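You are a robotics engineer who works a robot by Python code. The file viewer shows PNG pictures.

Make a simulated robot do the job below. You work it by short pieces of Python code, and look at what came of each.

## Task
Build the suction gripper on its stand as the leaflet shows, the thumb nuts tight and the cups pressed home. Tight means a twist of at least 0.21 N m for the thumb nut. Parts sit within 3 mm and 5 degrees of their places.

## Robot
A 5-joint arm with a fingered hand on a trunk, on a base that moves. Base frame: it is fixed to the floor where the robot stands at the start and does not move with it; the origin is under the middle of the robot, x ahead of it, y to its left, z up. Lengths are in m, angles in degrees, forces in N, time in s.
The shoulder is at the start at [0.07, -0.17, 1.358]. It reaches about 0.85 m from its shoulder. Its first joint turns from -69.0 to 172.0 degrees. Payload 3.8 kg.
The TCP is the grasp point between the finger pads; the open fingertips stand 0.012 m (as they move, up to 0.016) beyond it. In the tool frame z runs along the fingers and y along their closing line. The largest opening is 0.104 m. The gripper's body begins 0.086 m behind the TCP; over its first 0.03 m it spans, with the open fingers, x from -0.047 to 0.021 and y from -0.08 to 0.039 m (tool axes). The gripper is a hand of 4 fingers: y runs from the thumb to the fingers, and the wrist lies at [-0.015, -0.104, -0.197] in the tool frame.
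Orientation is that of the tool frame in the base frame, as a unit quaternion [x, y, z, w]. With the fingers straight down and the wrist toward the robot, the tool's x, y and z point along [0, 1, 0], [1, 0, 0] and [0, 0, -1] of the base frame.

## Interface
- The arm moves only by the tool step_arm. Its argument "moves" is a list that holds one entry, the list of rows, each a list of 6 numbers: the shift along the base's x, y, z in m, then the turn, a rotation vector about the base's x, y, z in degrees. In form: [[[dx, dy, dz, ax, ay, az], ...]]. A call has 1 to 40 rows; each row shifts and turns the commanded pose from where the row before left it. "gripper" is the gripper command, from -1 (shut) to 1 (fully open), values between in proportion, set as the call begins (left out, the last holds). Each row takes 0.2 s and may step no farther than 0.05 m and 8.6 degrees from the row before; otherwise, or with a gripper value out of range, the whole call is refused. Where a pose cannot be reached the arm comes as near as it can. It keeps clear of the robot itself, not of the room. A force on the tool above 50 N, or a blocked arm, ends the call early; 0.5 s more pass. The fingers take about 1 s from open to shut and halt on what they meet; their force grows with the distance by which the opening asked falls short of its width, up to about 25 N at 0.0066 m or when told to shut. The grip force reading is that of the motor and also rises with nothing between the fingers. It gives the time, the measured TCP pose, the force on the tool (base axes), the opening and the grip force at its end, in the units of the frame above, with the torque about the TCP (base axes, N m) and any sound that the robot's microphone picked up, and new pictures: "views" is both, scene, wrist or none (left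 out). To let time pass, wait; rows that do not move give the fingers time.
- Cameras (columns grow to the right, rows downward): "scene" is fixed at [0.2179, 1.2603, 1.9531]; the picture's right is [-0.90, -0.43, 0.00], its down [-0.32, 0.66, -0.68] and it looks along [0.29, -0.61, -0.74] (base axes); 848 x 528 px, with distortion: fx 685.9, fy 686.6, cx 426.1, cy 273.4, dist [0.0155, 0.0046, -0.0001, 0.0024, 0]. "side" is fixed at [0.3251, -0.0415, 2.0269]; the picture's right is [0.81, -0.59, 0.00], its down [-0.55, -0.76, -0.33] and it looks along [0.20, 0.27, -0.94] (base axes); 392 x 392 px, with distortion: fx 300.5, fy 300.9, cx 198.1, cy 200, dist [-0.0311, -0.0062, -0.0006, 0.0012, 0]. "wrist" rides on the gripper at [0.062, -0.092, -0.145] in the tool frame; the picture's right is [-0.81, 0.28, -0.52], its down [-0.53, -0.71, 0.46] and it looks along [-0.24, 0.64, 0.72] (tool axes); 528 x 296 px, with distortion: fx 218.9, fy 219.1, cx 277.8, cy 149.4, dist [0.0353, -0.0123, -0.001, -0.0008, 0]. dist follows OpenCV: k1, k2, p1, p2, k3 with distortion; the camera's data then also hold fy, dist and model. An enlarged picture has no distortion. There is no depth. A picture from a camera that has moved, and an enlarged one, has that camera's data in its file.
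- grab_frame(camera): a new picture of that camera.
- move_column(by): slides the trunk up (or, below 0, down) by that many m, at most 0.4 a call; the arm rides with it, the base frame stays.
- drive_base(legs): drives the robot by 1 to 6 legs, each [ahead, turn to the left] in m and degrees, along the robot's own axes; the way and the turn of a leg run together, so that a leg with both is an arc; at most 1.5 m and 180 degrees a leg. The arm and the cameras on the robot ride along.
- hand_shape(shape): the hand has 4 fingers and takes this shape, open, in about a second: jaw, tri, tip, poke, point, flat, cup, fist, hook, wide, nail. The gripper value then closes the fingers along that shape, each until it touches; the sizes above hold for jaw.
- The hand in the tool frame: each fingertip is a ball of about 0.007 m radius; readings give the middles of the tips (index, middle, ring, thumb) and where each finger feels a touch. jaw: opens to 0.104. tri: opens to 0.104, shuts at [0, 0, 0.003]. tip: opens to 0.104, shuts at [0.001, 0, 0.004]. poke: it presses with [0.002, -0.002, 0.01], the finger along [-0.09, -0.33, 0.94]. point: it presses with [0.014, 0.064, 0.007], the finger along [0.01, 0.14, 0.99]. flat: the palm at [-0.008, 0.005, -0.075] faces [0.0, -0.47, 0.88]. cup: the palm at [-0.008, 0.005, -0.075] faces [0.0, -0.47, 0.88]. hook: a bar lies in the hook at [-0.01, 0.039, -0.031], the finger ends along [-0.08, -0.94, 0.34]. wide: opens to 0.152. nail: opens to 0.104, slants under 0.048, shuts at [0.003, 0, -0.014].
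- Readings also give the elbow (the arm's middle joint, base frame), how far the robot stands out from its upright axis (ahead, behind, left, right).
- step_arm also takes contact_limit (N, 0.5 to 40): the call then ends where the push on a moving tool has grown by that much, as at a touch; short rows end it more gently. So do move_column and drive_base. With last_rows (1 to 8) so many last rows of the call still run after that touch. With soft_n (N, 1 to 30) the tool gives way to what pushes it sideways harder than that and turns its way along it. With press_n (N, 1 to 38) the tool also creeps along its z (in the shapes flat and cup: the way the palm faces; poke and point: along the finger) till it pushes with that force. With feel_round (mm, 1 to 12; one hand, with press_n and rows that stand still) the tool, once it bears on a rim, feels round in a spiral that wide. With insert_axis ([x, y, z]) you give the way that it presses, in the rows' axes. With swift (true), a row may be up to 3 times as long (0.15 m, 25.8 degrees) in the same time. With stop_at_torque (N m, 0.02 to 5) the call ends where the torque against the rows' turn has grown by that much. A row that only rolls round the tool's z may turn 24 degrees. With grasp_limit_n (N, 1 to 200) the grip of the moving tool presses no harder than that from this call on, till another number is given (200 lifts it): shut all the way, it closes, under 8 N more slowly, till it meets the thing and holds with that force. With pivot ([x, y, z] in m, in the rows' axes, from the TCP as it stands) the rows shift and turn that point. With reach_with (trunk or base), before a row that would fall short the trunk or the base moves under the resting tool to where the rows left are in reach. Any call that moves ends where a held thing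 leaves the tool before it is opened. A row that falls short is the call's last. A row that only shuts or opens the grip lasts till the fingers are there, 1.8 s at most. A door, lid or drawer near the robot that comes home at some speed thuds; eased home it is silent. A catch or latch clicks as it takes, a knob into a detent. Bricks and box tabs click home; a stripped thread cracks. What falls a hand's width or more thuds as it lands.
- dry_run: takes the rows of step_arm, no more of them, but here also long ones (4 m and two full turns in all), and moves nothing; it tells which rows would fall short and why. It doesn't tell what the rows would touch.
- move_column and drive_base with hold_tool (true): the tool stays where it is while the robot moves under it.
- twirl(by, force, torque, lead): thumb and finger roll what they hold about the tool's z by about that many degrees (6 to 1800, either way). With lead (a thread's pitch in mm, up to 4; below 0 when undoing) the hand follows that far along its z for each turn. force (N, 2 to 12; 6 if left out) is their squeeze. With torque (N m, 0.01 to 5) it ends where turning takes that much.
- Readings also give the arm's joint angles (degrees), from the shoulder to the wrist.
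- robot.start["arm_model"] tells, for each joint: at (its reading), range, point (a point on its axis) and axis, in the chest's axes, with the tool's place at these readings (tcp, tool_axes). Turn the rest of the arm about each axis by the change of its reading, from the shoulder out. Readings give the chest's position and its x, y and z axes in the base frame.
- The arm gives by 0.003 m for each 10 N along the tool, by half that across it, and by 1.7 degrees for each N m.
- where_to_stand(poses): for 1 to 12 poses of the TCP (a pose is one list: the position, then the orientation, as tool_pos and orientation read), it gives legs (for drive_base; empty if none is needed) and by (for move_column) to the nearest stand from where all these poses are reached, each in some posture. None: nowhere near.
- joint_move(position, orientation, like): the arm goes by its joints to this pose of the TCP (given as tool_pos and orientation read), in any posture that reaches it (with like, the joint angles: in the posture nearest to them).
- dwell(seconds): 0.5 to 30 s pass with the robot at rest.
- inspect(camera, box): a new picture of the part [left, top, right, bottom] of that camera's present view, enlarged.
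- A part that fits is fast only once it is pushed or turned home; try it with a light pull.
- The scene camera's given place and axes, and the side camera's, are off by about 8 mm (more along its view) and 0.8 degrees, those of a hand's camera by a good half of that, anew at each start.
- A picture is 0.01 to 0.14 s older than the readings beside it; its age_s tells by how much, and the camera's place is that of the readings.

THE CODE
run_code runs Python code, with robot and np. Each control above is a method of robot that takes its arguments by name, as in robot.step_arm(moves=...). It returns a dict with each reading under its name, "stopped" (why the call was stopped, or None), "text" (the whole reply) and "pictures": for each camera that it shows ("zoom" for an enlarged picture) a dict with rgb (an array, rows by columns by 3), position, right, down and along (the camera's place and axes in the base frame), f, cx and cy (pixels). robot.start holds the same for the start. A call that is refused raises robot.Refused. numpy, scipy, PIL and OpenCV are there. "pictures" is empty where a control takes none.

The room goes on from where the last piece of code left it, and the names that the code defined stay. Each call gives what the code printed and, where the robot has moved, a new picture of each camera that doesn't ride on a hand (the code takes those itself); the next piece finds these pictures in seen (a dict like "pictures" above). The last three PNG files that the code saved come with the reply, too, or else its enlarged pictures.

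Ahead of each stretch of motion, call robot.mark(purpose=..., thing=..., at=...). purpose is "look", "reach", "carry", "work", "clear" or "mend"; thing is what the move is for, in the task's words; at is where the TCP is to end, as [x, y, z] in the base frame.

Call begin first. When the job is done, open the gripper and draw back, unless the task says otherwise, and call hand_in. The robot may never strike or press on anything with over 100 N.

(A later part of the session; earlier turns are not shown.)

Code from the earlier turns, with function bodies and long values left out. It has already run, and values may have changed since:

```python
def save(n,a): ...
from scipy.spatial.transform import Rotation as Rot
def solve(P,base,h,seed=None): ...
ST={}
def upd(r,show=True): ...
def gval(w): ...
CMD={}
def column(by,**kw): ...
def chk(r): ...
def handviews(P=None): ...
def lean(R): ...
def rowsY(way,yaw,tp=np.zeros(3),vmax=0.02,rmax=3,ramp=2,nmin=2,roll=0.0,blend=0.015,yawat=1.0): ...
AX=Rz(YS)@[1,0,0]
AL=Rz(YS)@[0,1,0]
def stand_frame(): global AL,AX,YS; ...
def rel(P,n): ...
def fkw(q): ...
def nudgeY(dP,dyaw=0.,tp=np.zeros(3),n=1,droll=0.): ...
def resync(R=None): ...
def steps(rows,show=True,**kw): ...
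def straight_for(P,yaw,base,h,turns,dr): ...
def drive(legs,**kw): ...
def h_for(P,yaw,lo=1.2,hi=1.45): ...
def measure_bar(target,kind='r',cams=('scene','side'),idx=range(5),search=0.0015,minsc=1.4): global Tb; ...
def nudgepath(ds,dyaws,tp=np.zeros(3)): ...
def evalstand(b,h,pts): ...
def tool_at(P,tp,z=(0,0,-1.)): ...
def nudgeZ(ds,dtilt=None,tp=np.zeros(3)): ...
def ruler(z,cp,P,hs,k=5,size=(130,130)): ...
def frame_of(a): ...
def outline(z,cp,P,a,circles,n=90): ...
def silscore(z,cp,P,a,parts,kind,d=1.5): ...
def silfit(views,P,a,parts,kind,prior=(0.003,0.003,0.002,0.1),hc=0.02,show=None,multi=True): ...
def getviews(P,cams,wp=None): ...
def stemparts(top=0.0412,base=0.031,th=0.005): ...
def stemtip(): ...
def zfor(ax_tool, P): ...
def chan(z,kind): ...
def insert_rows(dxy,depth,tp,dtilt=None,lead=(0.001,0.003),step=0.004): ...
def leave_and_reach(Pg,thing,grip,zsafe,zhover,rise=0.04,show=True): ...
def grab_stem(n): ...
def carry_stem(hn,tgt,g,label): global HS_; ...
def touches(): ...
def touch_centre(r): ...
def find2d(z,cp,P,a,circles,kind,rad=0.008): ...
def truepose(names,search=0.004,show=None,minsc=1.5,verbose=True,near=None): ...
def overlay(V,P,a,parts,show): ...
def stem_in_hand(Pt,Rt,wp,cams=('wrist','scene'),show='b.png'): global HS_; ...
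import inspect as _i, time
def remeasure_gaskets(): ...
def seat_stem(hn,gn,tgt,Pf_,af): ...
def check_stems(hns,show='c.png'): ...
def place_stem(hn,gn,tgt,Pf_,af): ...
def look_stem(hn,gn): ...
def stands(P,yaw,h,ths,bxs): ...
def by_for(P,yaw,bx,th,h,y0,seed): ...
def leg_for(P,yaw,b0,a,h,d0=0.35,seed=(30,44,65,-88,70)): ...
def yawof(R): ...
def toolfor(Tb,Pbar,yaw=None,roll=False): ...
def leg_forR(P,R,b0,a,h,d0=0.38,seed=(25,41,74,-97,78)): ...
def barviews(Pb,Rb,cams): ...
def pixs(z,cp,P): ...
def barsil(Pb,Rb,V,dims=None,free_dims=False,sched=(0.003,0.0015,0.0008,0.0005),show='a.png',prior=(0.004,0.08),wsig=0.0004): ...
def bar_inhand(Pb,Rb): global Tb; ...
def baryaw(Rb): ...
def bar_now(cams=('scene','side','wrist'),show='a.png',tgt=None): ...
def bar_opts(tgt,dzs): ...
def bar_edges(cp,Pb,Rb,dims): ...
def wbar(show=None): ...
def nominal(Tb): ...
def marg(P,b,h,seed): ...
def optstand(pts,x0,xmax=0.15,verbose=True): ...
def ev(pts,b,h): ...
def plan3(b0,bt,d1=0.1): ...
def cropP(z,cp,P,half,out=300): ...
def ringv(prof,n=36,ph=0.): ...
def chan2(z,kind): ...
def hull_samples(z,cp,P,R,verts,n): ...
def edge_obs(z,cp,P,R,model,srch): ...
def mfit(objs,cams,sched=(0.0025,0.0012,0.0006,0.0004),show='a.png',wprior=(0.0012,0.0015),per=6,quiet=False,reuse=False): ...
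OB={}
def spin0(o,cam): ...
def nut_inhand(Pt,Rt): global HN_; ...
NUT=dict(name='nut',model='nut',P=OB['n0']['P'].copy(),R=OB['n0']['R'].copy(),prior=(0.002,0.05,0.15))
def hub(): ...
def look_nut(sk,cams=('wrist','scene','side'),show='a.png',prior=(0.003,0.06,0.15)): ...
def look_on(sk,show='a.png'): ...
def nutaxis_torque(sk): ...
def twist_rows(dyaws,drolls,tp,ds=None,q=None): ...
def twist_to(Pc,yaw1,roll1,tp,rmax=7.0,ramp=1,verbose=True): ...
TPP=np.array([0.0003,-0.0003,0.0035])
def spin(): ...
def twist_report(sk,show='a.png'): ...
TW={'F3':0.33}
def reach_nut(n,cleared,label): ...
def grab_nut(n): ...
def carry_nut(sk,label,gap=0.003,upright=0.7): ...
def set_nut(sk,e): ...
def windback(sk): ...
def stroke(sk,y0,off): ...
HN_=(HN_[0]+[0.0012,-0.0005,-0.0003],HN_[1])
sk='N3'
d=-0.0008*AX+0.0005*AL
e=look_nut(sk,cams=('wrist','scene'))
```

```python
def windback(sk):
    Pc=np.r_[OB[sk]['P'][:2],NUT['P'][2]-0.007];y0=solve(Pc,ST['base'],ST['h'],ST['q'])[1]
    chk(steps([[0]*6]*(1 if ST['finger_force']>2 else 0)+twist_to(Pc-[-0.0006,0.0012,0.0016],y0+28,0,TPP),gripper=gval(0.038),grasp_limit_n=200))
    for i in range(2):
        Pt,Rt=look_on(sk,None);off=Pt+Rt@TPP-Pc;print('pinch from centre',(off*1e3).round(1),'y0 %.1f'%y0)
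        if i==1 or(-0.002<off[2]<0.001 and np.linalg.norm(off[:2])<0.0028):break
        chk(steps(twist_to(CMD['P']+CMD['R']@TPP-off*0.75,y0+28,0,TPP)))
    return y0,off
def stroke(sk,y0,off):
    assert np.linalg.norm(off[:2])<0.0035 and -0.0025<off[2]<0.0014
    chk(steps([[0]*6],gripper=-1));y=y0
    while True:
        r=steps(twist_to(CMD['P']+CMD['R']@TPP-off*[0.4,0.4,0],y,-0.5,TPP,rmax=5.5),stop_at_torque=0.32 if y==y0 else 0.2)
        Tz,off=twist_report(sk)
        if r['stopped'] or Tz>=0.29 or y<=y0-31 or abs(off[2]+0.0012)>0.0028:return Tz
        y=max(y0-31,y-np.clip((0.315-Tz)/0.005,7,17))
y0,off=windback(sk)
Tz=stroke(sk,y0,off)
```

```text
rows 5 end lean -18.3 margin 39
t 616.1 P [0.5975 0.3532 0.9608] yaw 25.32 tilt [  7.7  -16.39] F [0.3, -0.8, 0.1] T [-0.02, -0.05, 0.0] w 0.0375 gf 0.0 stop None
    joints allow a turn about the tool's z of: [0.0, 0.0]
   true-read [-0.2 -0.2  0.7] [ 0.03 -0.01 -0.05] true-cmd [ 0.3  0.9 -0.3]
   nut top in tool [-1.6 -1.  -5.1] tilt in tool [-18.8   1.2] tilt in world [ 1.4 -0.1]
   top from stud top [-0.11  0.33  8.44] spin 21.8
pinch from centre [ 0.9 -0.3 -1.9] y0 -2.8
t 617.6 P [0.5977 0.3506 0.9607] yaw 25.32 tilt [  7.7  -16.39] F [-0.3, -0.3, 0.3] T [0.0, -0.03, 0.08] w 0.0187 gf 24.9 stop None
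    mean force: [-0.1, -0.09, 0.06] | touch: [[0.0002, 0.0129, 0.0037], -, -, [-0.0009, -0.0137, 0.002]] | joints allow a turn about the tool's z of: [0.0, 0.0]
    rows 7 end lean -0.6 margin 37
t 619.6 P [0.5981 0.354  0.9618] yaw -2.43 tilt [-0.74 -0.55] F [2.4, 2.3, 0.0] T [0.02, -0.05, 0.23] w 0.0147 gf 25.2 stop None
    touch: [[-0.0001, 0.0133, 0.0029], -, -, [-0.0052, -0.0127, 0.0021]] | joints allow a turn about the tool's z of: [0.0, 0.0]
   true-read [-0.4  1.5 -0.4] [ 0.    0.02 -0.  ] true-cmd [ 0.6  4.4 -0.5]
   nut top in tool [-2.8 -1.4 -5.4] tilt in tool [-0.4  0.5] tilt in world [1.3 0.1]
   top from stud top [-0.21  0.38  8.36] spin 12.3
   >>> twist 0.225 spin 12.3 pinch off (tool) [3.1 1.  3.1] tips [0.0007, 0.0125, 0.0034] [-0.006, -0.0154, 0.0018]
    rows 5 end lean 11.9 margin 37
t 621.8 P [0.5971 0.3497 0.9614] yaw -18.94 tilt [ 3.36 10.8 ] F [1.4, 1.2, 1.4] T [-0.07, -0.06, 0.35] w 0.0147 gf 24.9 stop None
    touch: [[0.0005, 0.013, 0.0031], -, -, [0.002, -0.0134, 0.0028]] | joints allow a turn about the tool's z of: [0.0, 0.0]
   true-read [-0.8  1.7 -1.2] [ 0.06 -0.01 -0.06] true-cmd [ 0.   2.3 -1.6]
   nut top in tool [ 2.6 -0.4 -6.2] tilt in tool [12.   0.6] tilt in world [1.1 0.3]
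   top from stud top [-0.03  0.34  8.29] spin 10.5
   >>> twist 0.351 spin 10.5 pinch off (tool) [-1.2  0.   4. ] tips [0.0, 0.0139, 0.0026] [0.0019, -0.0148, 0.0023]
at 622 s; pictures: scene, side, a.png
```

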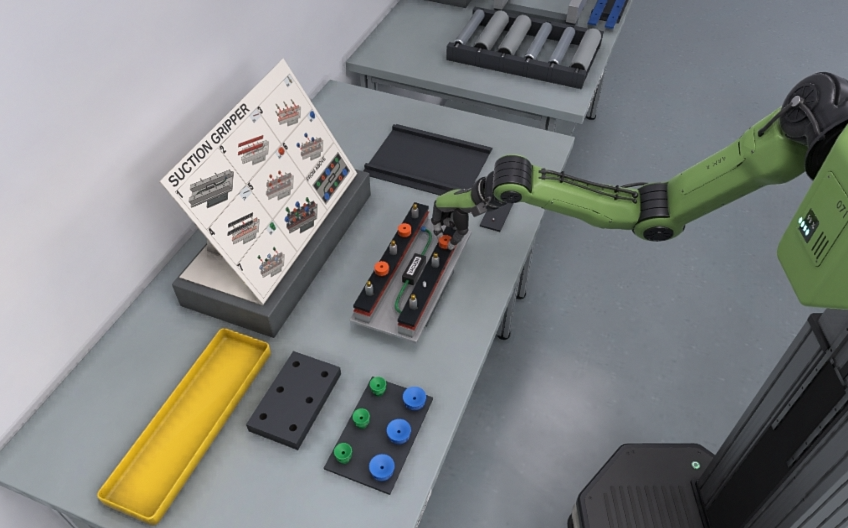

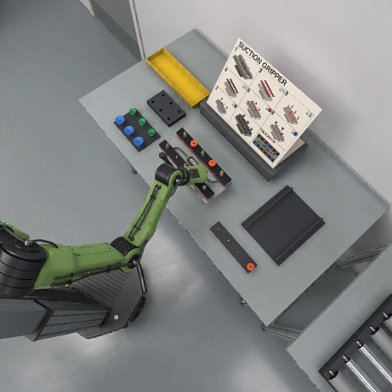

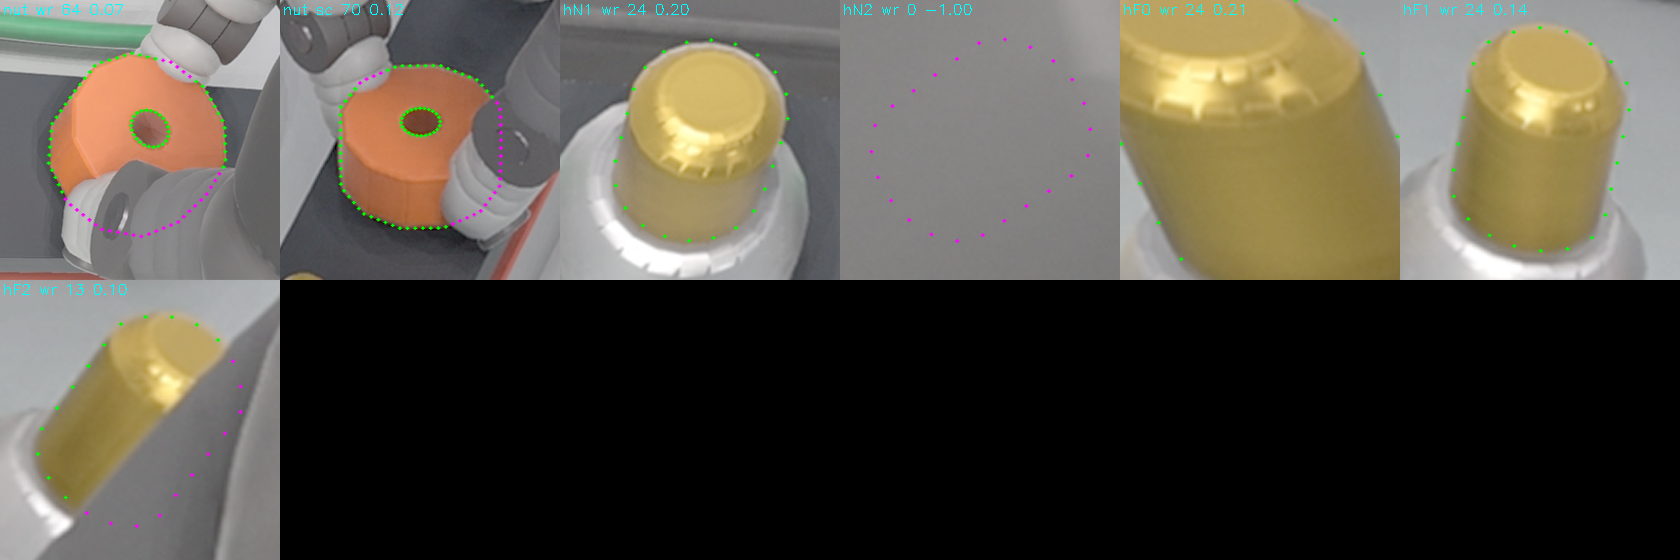

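```python
OB['nutN3']=dict(name='nutN3',model='nut',P=NUT['P'].copy(),R=NUT['R'].copy());TW['N3']=0.35
exec(_i.getsource(grab_nut).replace("<0.028 and","<0.031 and"))
reach_nut('n3','third thumb nut','fourth thumb nut')
grab_nut('n3')
HN_=(np.array([0.0003,-0.0022,HN_[0][2]-0.0005]),Rot.from_euler('x',1.5,degrees=True).as_matrix()@HN_[1])
sk='N1';carry_nut(sk,'fourth thumb nut onto the near bar left stud')
e=look_nut(sk,cams=('wrist','scene'))
```

```text
t 624.0 P [0.597  0.3493 0.9614] yaw -19.43 tilt [ 3.28 10.98] F [0.1, 0.2, 0.8] T [0.01, 0.01, 0.0] w 0.0409 gf 0.1 stop None
    mean force: [0.32, 0.23, 0.5] | joints allow a turn about the tool's z of: [0.0, 0.0]
t 628.2 P [ 0.5745 -0.0457  0.8708] yaw -80.94 tilt [-0.23 -0.02] F [0.9, -0.5, -0.4] T [-0.01, -0.01, 0.0] w 0.0409 gf 0.2 stop None
    joints allow a turn about the tool's z of: [0.0, 0.0]
    aim [ 0.5747 -0.0454  0.871 ] yaw -80.67 err [-0.2 -0.3 -0.2] rows 18 margin 3
   true-read [1.2 1.8 0.3] [-0.02  0.01  0.  ] true-cmd [1.1 1.5 0.1]
nut in tool [-1.4 -0.5 -2.8]
t 629.7 P [ 0.5748 -0.0454  0.8708] yaw -80.94 tilt [-0.23 -0.02] F [-0.7, -0.1, 0.2] T [-0.02, 0.02, -0.03] w 0.0218 gf 7.0 stop None
    mean force: [0.09, 0.05, -0.05] | touch: [[-0.0002, 0.0121, 0.0041], -, -, [0.0009, -0.0138, 0.003]] | joints allow a turn about the tool's z of: [0.0, 0.0]
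   true-read [ 0.9  1.8 -0.1] [-0.    0.01  0.  ] true-cmd [ 1.   1.9 -0.3]
   nut top in tool [-1.5  0.3 -4.1] tilt in tool [-2.7  3.9] tilt in world [-1.8 -4.2]
t 634.5 P [0.5924 0.4651 0.9738] yaw 19.28 tilt [ 3.82 -0.75] F [-0.4, -0.8, -0.4] T [0.03, -0.01, 0.02] w 0.0216 gf 7.3 stop None
    touch: [[0.0001, 0.0131, 0.0036], -, -, [0.0014, -0.0139, 0.0024]] | joints allow a turn about the tool's z of: [0.0, 0.0]
    aim [0.5923 0.4662 0.9743] yaw 19.18 err [ 0.1 -1.1 -0.5] rows 21 margin 18
   true-read [-0.4  1.5  1.8] [-0.03  0.02  0.02] true-cmd [-0.3  0.3  1.3]
   nut top in tool [ 0.7 -0.5 -2.4] tilt in tool [-2.8  3.8] tilt in world [ 0.7 -0.6]
   hub from stud top (AX,AL,z) [ 1.92 -0.04  1.42] top [ 2.12 -0.25 19.41]
at 635 s; pictures: scene, side, b.png, a.png
```

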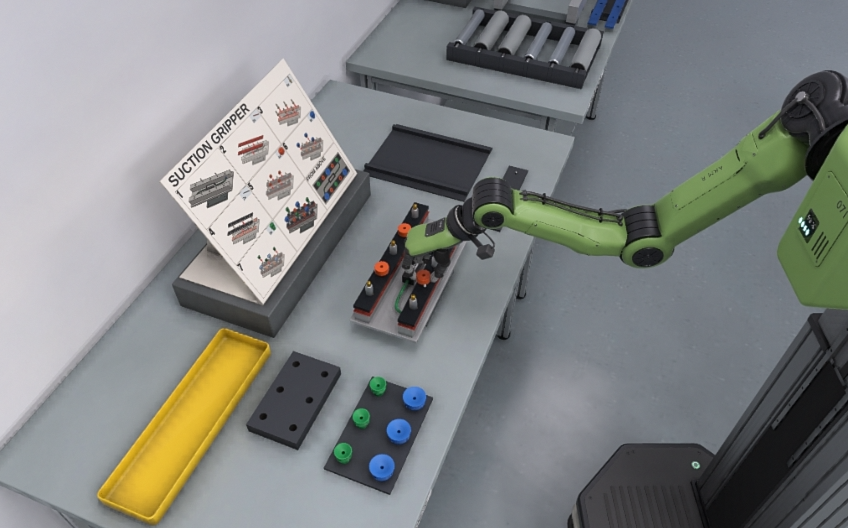

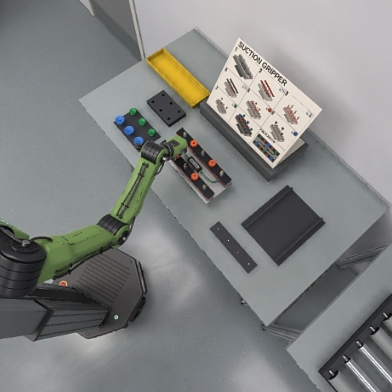

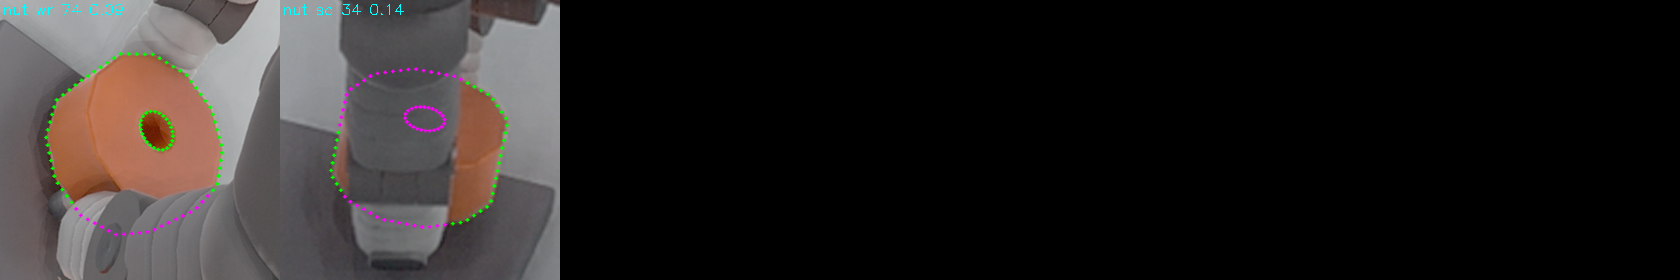

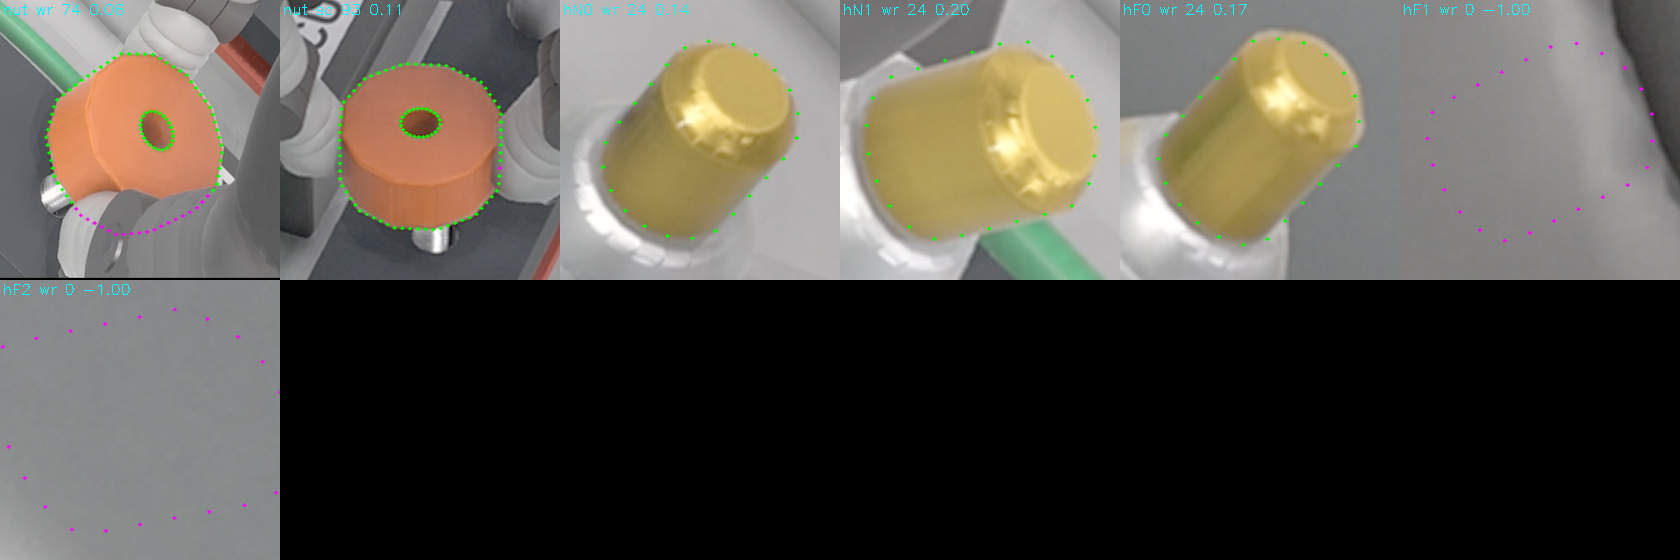

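```python
NB=-0.0006*AX+0.0004*AL
e=set_nut(sk,e)
assert e[2]<-0.004 and np.linalg.norm(e[:2])<0.0018
robot.mark(purpose='work',thing='fourth thumb nut: screw it down tight',at=(ST['P']-[0,0,0.004]).tolist())
r=upd(robot.twirl(by=1500,force=10,lead=1.2));resync();print(ST['fingertips'])
Pt,Rt=look_on(sk)
```

```text
t 635.2 P [0.5908 0.4645 0.9743] yaw 19.95 tilt [ 4.04 -1.02] F [-0.8, -0.8, -0.4] T [0.02, 0.04, 0.01] w 0.0216 gf 6.8 stop None
    touch: [[0.0, 0.0125, 0.0035], -, -, [0.0008, -0.0137, 0.0033]] | joints allow a turn about the tool's z of: [0.0, 0.0]
   true-read [-1.  1.  1.] [-0.01  0.02 -0.01] true-cmd [-0.  -1.1  1. ]
   nut top in tool [ 1.2 -0.5 -3.2] tilt in tool [-2.8  3.9] tilt in world [ 0.6 -0.3]
   hub from stud top (AX,AL,z) [-0.45 -0.48  1.92] top [-0.28 -0.6  19.92]
t 636.6 P [0.5902 0.4667 0.9671] yaw 20.11 tilt [ 4.01 -0.85] F [0.0, -0.6, 1.8] T [0.0, 0.02, 0.02] w 0.0212 gf 7.2 stop None
    touch: [[-0.0001, 0.0137, 0.0041], -, -, [0.0011, -0.0137, 0.004]] | joints allow a turn about the tool's z of: [0.0, 0.0]
   true-read [-1.5  2.2  1.4] [-0.    0.   -0.04] true-cmd [-0.9  1.4  2.3]
   nut top in tool [-1.1 -0.4 -2.6] tilt in tool [-2.5  4.2] tilt in world [ 0.8 -0. ]
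   hub from stud top (AX,AL,z) [-0.61  0.59 -5.43] top [-0.35  0.56 12.57]
t 696.1 P [0.5904 0.468  0.9613] yaw 20.11 tilt [ 4.01 -0.85] F [0.7, 0.0, -0.2] T [-0.02, 0.01, 0.03] w 0.023 gf 9.2 stop the wrist has no room to roll
    mean force: [0.74, 0.23, 0.21] | touch: [[-0.001, 0.0131, 0.004], -, -, [0.001, -0.0142, 0.0034]] | fingers rolled: 1130.0 | strokes: 27 | stopped: the wrist has no room to roll
[[0.0009, 0.0163, 0.0041], [-0.0091, -0.0028, -0.0591], [-0.0246, -0.0053, -0.0656], [-0.0004, -0.0196, 0.0031]]
   true-read [-1.5 -0.2  0.9] [-0.01  0.01 -0.02] true-cmd [-1.2  0.8 -0.1]
   nut top in tool [-0.  -0.1 -4.9] tilt in tool [-2.2  4.6] tilt in world [1.  0.4]
   top from stud top [-0.38  0.65  8.63] spin 24.9
at 696 s; pictures: scene, side, a.png
```

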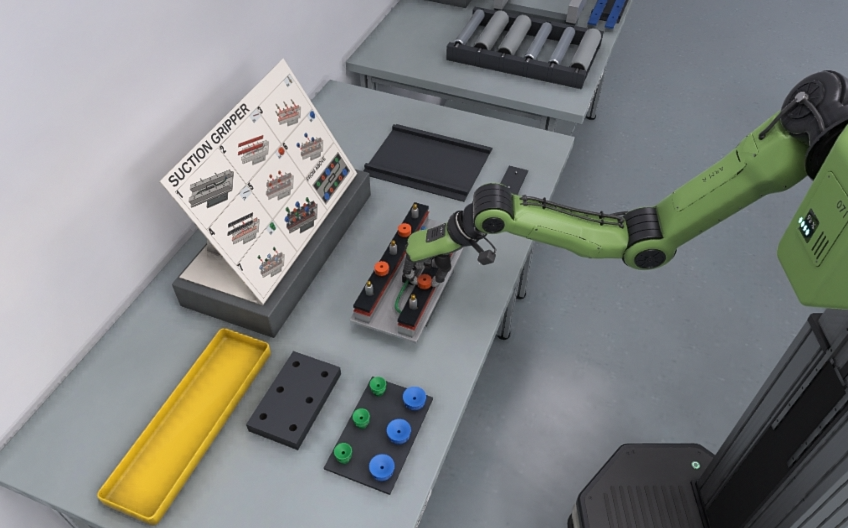

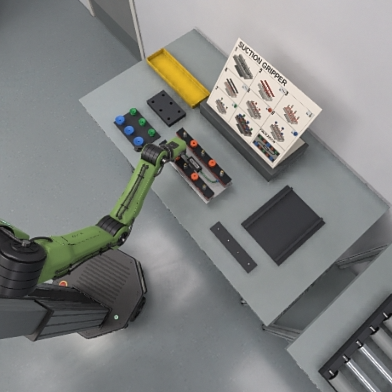

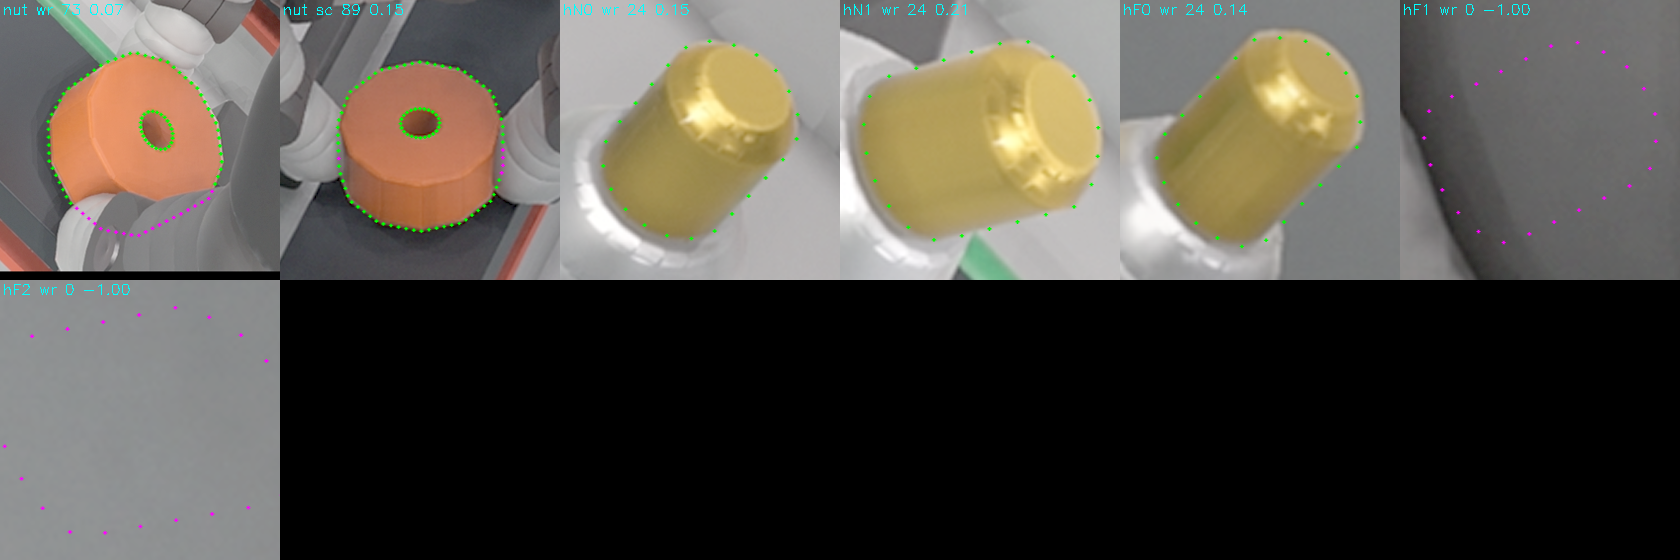

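```python
exec(_i.getsource(windback).replace("[-0.0006,0.0012,0.0016]","[-0.0006,0.001,0.0009]"))
y0,off=windback(sk)
Tz=stroke(sk,y0,off)
```

```text
rows 5 end lean -19.8 margin 27
t 698.6 P [0.5901 0.4665 0.9637] yaw 44.72 tilt [ 13.81 -14.07] F [0.6, -0.5, 0.0] T [-0.04, 0.03, -0.02] w 0.0383 gf 0.1 stop None
    joints allow a turn about the tool's z of: [0.0, 0.0]
   true-read [-0.1 -0.7  2.4] [-0.02  0.01  0.  ] true-cmd [ 0.9 -1.3  3.5]
   nut top in tool [ 2.1  0.3 -1.9] tilt in tool [-21.1   0.9] tilt in world [ 1.8 -0.3]
   top from stud top [-0.52  0.73  8.72] spin 24.6
pinch from centre [ 1.5 -2.3  2.6] y0 16.5
    rows 1 end lean -19.6 margin 27
t 699.2 P [0.5886 0.4686 0.9616] yaw 44.59 tilt [ 13.49 -13.96] F [-0.2, 0.6, -0.3] T [0.01, 0.01, -0.02] w 0.0383 gf 0.2 stop None
    joints allow a turn about the tool's z of: [0.0, 0.0]
   true-read [0.2 0.3 2.5] [-0.    0.02 -0.04] true-cmd [0.8 0.1 3.4]
   nut top in tool [-1.5 -1.  -2.8] tilt in tool [-20.7   0.8] tilt in world [ 1.7 -0.2]
   top from stud top [-0.45  0.65  8.73] spin 19.9
pinch from centre [0.3 0.8 0.6] y0 16.5
t 700.7 P [0.587  0.4664 0.9608] yaw 44.62 tilt [ 13.64 -13.9 ] F [-3.2, -2.4, 2.7] T [0.01, 0.0, -0.04] w 0.0214 gf 0.2 stop None
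    mean force: [-0.57, -0.47, 0.52] | touch: [[0.004, 0.0246, 0.0126], -, -, [0.0024, -0.0219, 0.0134]] | joints allow a turn about the tool's z of: [0.0, 0.0]
    rows 7 end lean 0.0 margin 27
t 702.5 P [0.5877 0.4694 0.9603] yaw 16.83 tilt [-0.53 -0.32] F [-4.2, -0.8, -0.2] T [-0.01, 0.02, 0.01] w 0.013 gf 24.8 stop None
    touch: [[0.002, 0.0153, 0.0031], -, -, [-0.0069, -0.0099, 0.0031]] | joints allow a turn about the tool's z of: [0.0, 0.0]
   true-read [-2.3  0.9  0.7] [-0.03  0.03  0.01] true-cmd [-3.3  2.9  0.3]
   nut top in tool [-3.3  2.2 -6. ] tilt in tool [-0.3  0.1] tilt in world [0.7 0.1]
   top from stud top [-0.34  0.61  8.52] spin 22.2
   >>> twist 0.026 spin 22.2 pinch off (tool) [ 3.6 -2.6  3.7] tips [0.0012, 0.0148, 0.0032] [-0.0066, -0.0107, 0.0027]
    rows 5 end lean 11.8 margin 29
t 704.1 P [0.5931 0.4656 0.9614] yaw -0.65 tilt [-0.65 11.69] F [4.5, -1.0, 0.3] T [0.07, -0.1, -0.03] w 0.0113 gf 23.9 stop None
    touch: [[0.0039, 0.0111, 0.002], -, -, [-0.0119, -0.0012, -0.0041]] | joints allow a turn about the tool's z of: [0.0, 0.0]
   true-read [-2.1  1.2  0.3] [-0.    0.02 -0.02] true-cmd [0.9 1.4 1.1]
   nut top in tool [ 1.8 -2.5 -4.8] tilt in tool [11.9  0.4] tilt in world [1.3 0.3]
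   top from stud top [-0.36  0.53  8.34] spin 25.4
   >>> twist -0.030 spin 25.4 pinch off (tool) [-0.4  2.1  2.6] tips [0.0039, 0.0114, 0.0025] [-0.0147, 0.0024, -0.0027]
    rows 5 end lean 24.8 margin 30
t 705.6 P [0.5975 0.464  0.9611] yaw -10.33 tilt [ 3.32 19.79] F [14.0, -6.3, -0.2] T [0.02, 0.02, 0.0] w 0.0094 gf 24.3 stop stopped in row 5: the torque grew by the amount asked; the commanded pose is now the measured one
    touch: [[0.0001, 0.0075, 0.0003], -, -, -] | joints allow a turn about the tool's z of: [0.0, 0.0] | stopped in row 5: the torque grew by the amount asked; the commanded pose is now the measured one
   true-read [-0.4  2.1  0.5] [ 0.03  0.01 -0.04] true-cmd [ 5.6 -0.7 -1.1]
   nut top in tool [ 1.8 -8.8 -4.9] tilt in tool [19.9  1.6] tilt in world [ 1.8 -0.6]
   top from stud top [-0.4   0.54  8.36] spin 25.6
   >>> twist -0.037 spin 25.6 pinch off (tool) [0.5 8.4 3. ] tips [0.0014, 0.0069, 0.0011] [-0.0053, 0.0132, -0.0066]
at 706 s; pictures: scene, side, a.png
```

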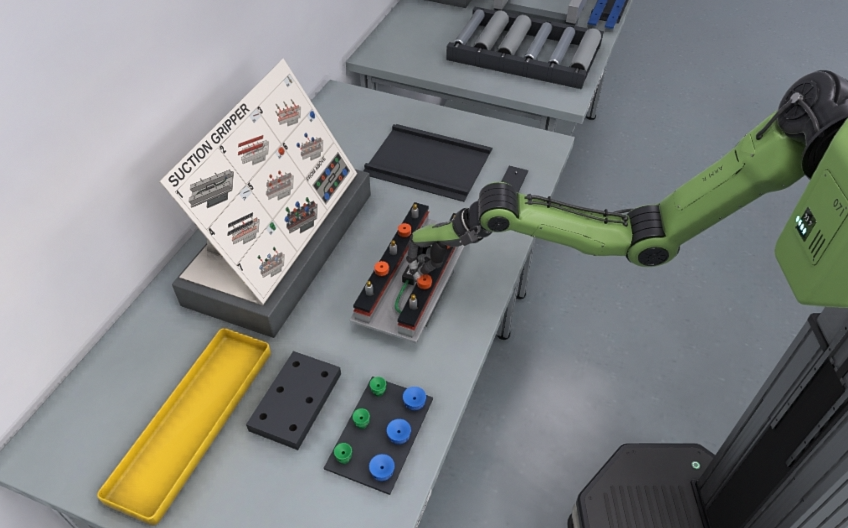

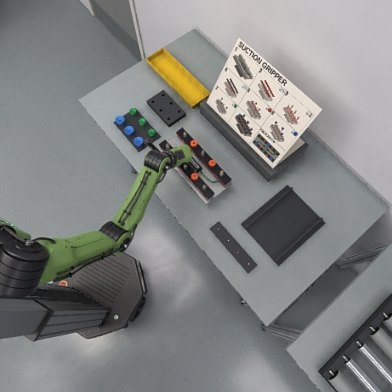

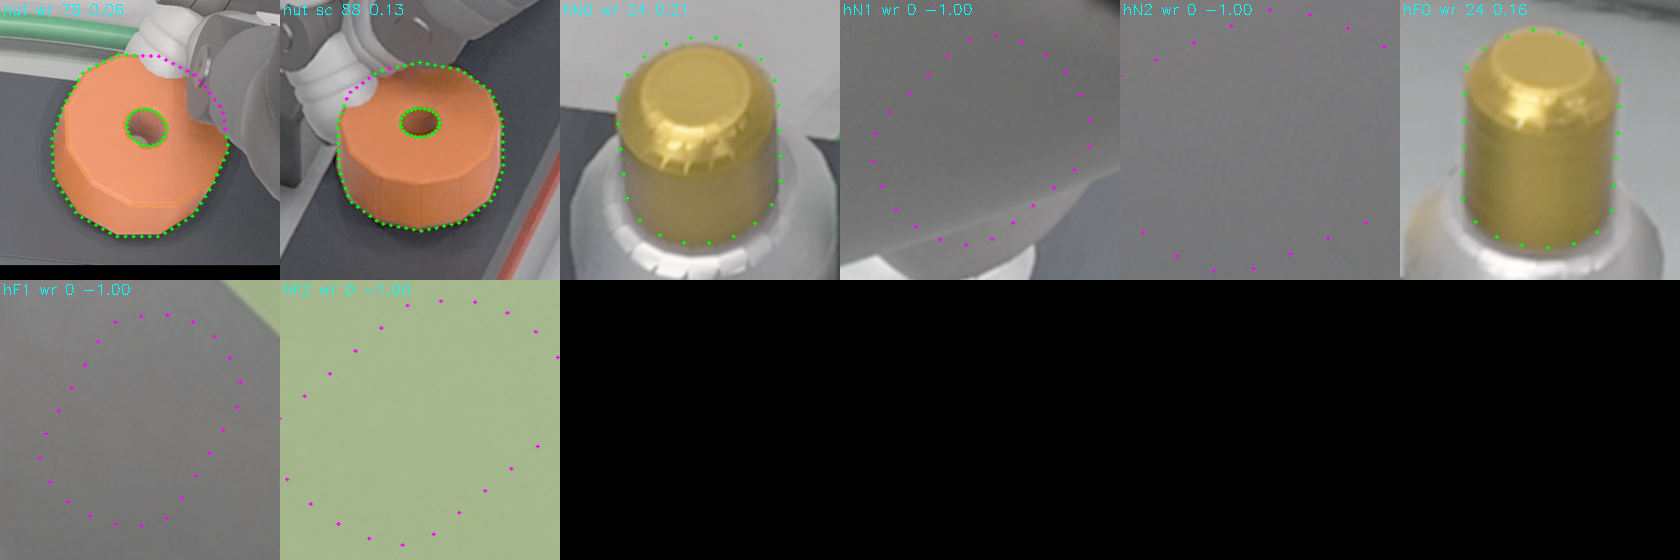

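```python
robot.mark(purpose='mend',thing='fourth thumb nut: take a new grip after the thumb slid off',at=np.r_[OB[sk]['P'][:2],0.963].tolist())
chk(steps(nudgeZ([[-0.002,0,0.007],[-0.005,0.002,0.014]]),gripper=gval(0.04)))
Pc=np.r_[OB[sk]['P'][:2],0.9627-0.0034]-[-0.0008,0.0008,0]
rows=twist_to(Pc+[0,0,0.012],y0+24,0,TPP)
chk(steps(rows+[np.r_[0,0,-0.007,0,0,0],np.r_[0,0,-0.005,0,0,0]]))
Pt,Rt=look_on(sk);Pc=np.r_[OB[sk]['P'][:2],NUT['P'][2]-0.007];off=Pt+Rt@TPP-Pc;print('pinch from centre',(off*1e3).round(1),ST['fingertips']);save('b.png',handviews())
```

```text
t 707.1 P [0.5875 0.4681 0.978 ] yaw -9.68 tilt [ 3.14 19.9 ] F [0.6, 0.3, 0.7] T [0.02, -0.03, 0.03] w 0.0436 gf 0.0 stop None
    joints allow a turn about the tool's z of: [0.0, 0.0]
    rows 10 end lean -16.6 margin 27
t 710.7 P [0.5894 0.4673 0.9643] yaw 40.29 tilt [ 10.67 -12.56] F [0.0, -0.1, 0.2] T [0.02, -0.02, 0.0] w 0.0436 gf 0.0 stop None
    joints allow a turn about the tool's z of: [0.0, 0.0]
   true-read [-0.2 -1.1  1. ] [-0.    0.01 -0.04] true-cmd [-0.3 -0.9  2.5]
   nut top in tool [ 1.   0.5 -2.3] tilt in tool [-17.2   1.4] tilt in world [1.5 0.3]
   top from stud top [-0.41  0.67  8.68] spin 25.7
pinch from centre [ 0.5 -1.7  1.7] [[-0.0007, 0.027, 0.0039], [-0.0098, -0.0044, -0.0473], [-0.0248, -0.0078, -0.0544], [-0.0003, -0.0282, 0.0032]]
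at 711 s; pictures: scene, side, a.png, b.png
```

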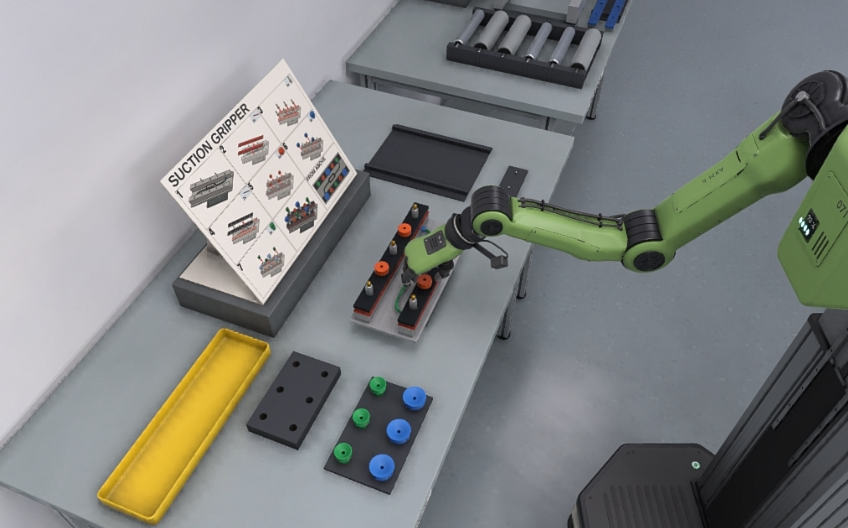

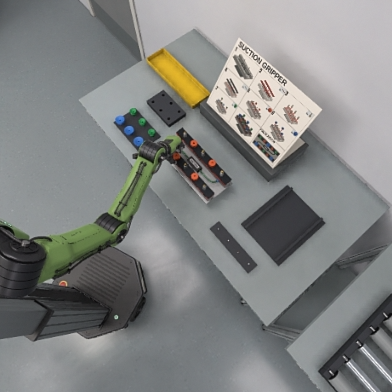

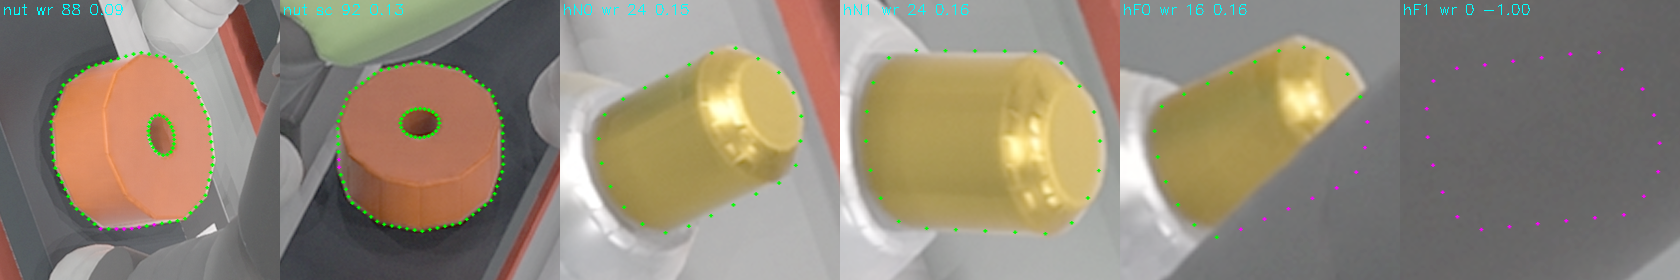

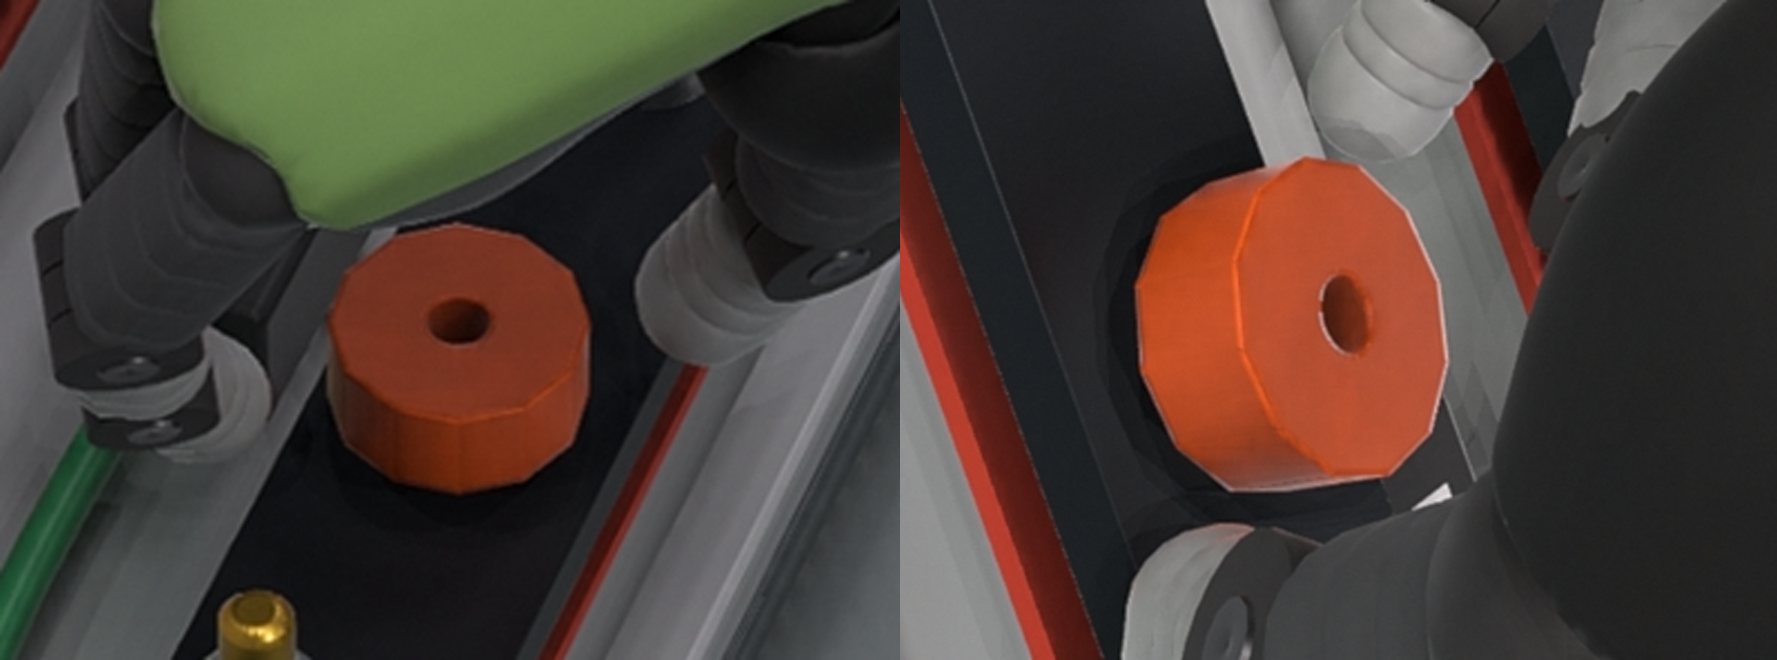

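```python
robot.mark(purpose='work',thing='fourth thumb nut: tighten',at=CMD['P'].tolist())
chk(steps([[0]*6],gripper=-1))
T_=touches();assert len(T_)==2 and ST['finger_force']>12 and all(t[2]<0.007 and abs(t[1])<0.017 for t in T_)
r=steps(twist_to(CMD['P']+CMD['R']@TPP-off*[0.2,0.2,0],y0,-0.5,TPP,rmax=5.5),stop_at_torque=0.32)
Tz,off=twist_report(sk)
```

```text
t 712.2 P [0.5898 0.4674 0.964 ] yaw 40.29 tilt [ 10.67 -12.56] F [-1.0, -0.9, -0.3] T [-0.01, -0.01, -0.04] w 0.0229 gf 25.2 stop None
    mean force: [0.27, 0.05, 0.2] | touch: [[0.0007, 0.0119, 0.0033], -, -, [-0.0014, -0.013, 0.0026]] | joints allow a turn about the tool's z of: [0.0, 0.0]
    rows 6 end lean -0.2 margin 27
t 713.8 P [0.5895 0.4675 0.963 ] yaw 16.51 tilt [-0.37 -0.3 ] F [2.2, 2.7, -0.3] T [0.01, -0.09, 0.19] w 0.0192 gf 24.8 stop None
    touch: [[0.0007, 0.0123, 0.0037], -, -, [-0.0046, -0.0138, 0.0018]] | joints allow a turn about the tool's z of: [0.0, 0.0]
   true-read [-0.8  0.4  0.9] [-0.03  0.02  0.01] true-cmd [-1.4  1.4  1.1]
   nut top in tool [-0.1 -0.2 -3.1] tilt in tool [-0.1  1.3] tilt in world [1.6 0.6]
   top from stud top [-0.32  0.61  8.56] spin 17.1
   >>> twist 0.188 spin 17.1 pinch off (tool) [ 0.4 -0.2  0.8] tips [0.0021, 0.0163, 0.0036] [-0.0061, -0.0165, 0.0016]
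at 714 s; pictures: scene, side, a.png
```

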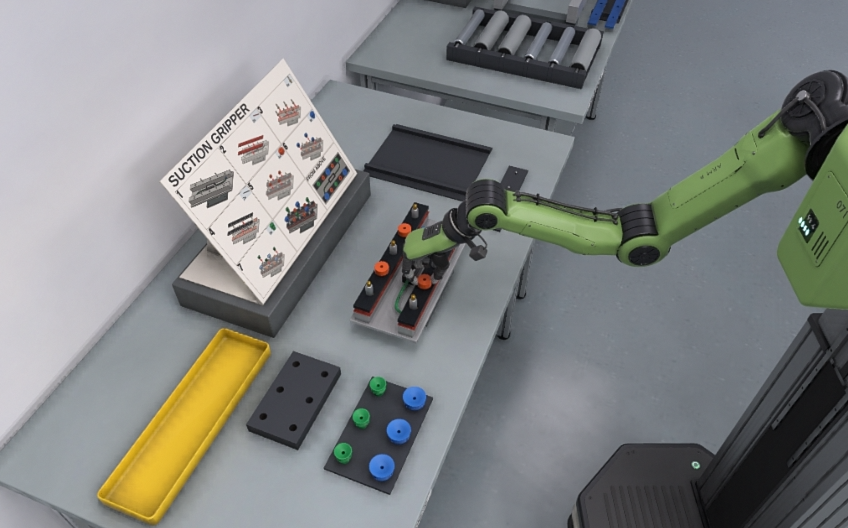

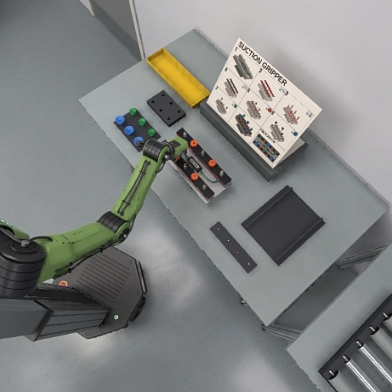

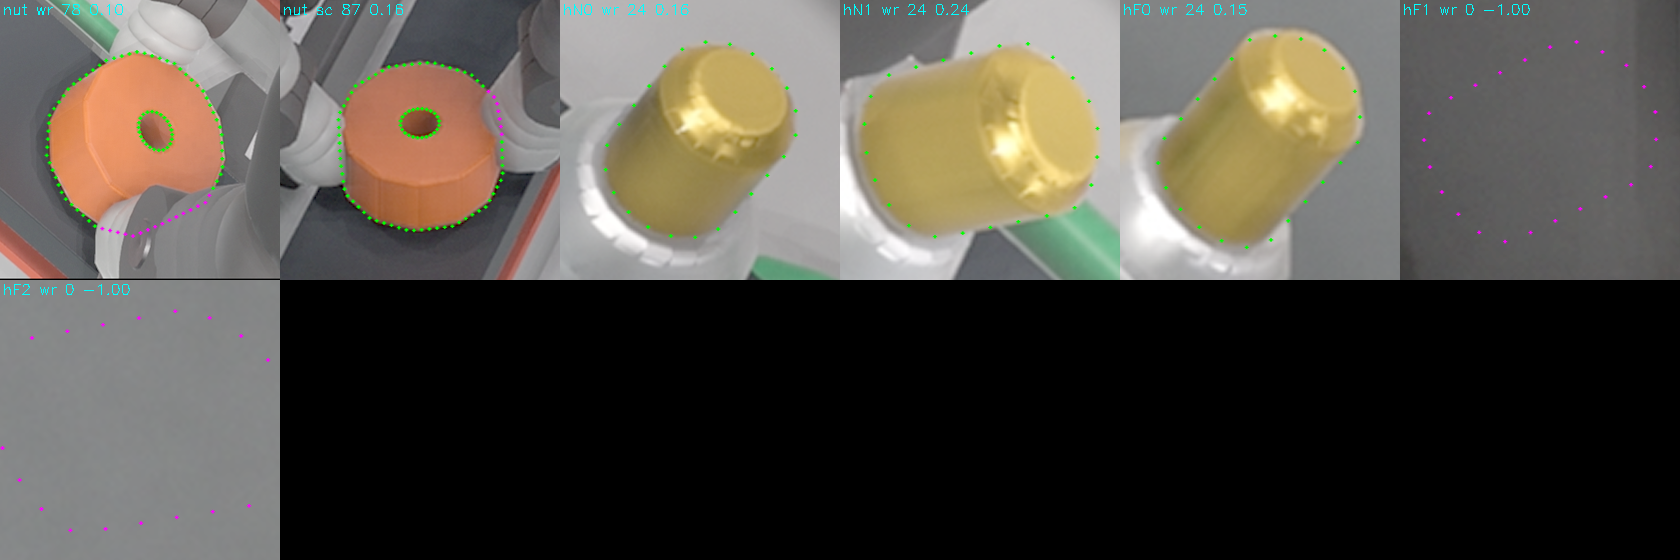

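```python
r=steps(twist_to(CMD['P']+CMD['R']@TPP-CMD['R'][:,0]*0.0008+[0,0,-0.0004],y0-17,-0.5,TPP,rmax=5.5),stop_at_torque=0.2)
Tz,off=twist_report(sk)
```

```text
rows 5 end lean 11.6 margin 29
t 715.2 P [0.59   0.4647 0.9642] yaw -0.21 tilt [-0.3  11.61] F [2.1, -1.3, 2.8] T [-0.01, -0.02, 0.25] w 0.0192 gf 25.3 stop None
    touch: [[0.0008, 0.0126, 0.0045], -, -, [-0.0007, -0.013, 0.0021]] | joints allow a turn about the tool's z of: [0.0, 0.0]
   true-read [-0.8  0.9 -0.2] [-0.  0. -0.] true-cmd [-1.   0.7  1.8]
   nut top in tool [ 2.8 -0.8 -2.5] tilt in tool [12.1  0. ] tilt in world [0.4 0.5]
   top from stud top [-0.42  0.73  8.6 ] spin 7.0
   >>> twist 0.253 spin 7.0 pinch off (tool) [-1.4  0.4  0.3] tips [0.0021, 0.0163, 0.0036] [-0.0018, -0.0173, 0.002]
at 715 s; pictures: scene, side, a.png
```

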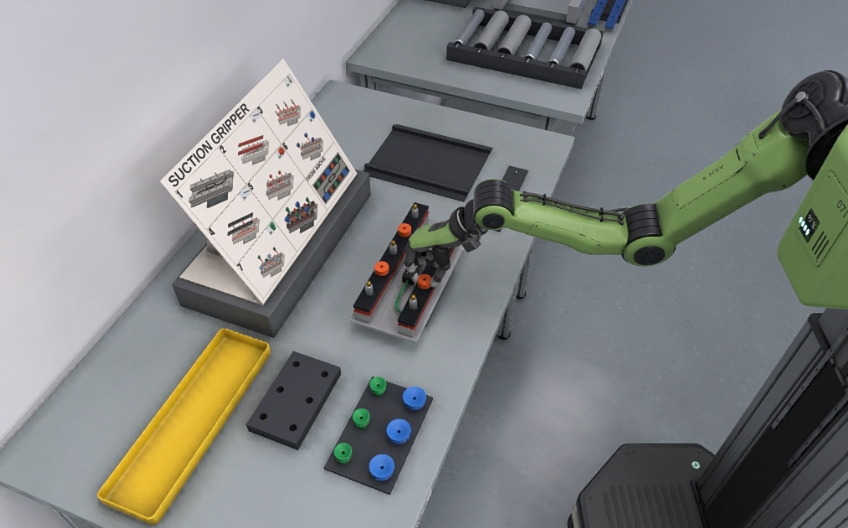

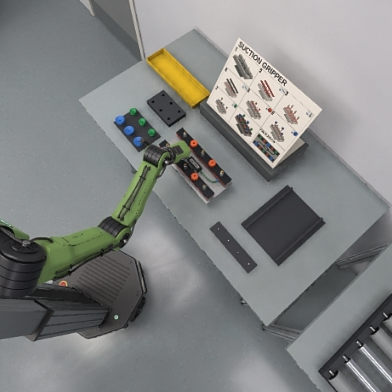

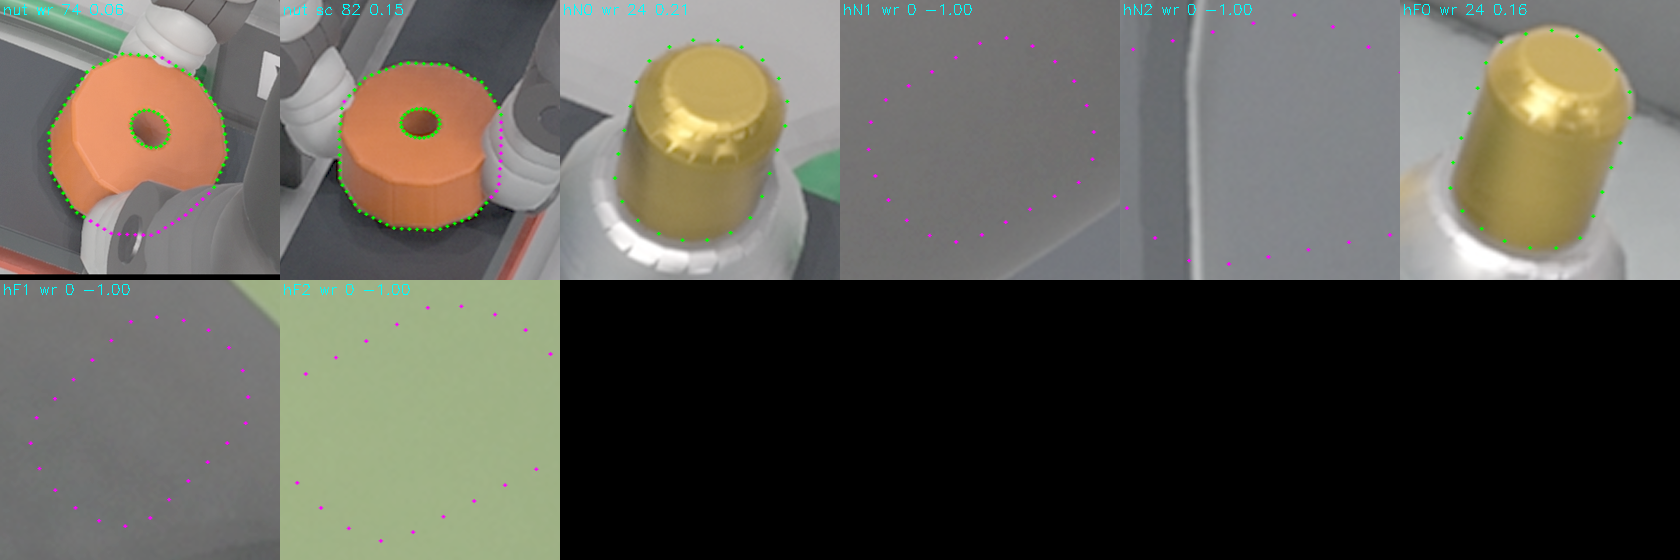

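```python
r=steps(twist_to(CMD['P']+CMD['R']@TPP+[0,0,-0.0003],y0-29,-1.5,TPP,rmax=5.5),stop_at_torque=0.15)
Tz,off=twist_report(sk)
```

```text
rows 4 end lean 22.1 margin 30
t 716.3 P [0.5914 0.4649 0.9626] yaw -12.18 tilt [ 3.41 21.08] F [1.7, -3.1, 4.3] T [-0.02, -0.13, 0.28] w 0.0184 gf 25.1 stop None
    touch: [[0.0015, 0.0128, 0.0043], -, -, [0.0007, -0.013, 0.0032]] | joints allow a turn about the tool's z of: [0.0, 0.0]
   true-read [-1.3  3.4  0.2] [ 0.02 -0.01 -0.03] true-cmd [0.2 4.  1.1]
   nut top in tool [ 1.  -1.6 -4.2] tilt in tool [22.3 -0.5] tilt in world [0.9 0.9]
   top from stud top [-0.39  0.76  8.69] spin 20.5
   >>> twist 0.274 spin 20.5 pinch off (tool) [1.5 1.2 2.4] tips [0.0001, 0.017, 0.0048] [-0.0006, -0.0186, 0.0013]
at 716 s; pictures: scene, side, a.png
```

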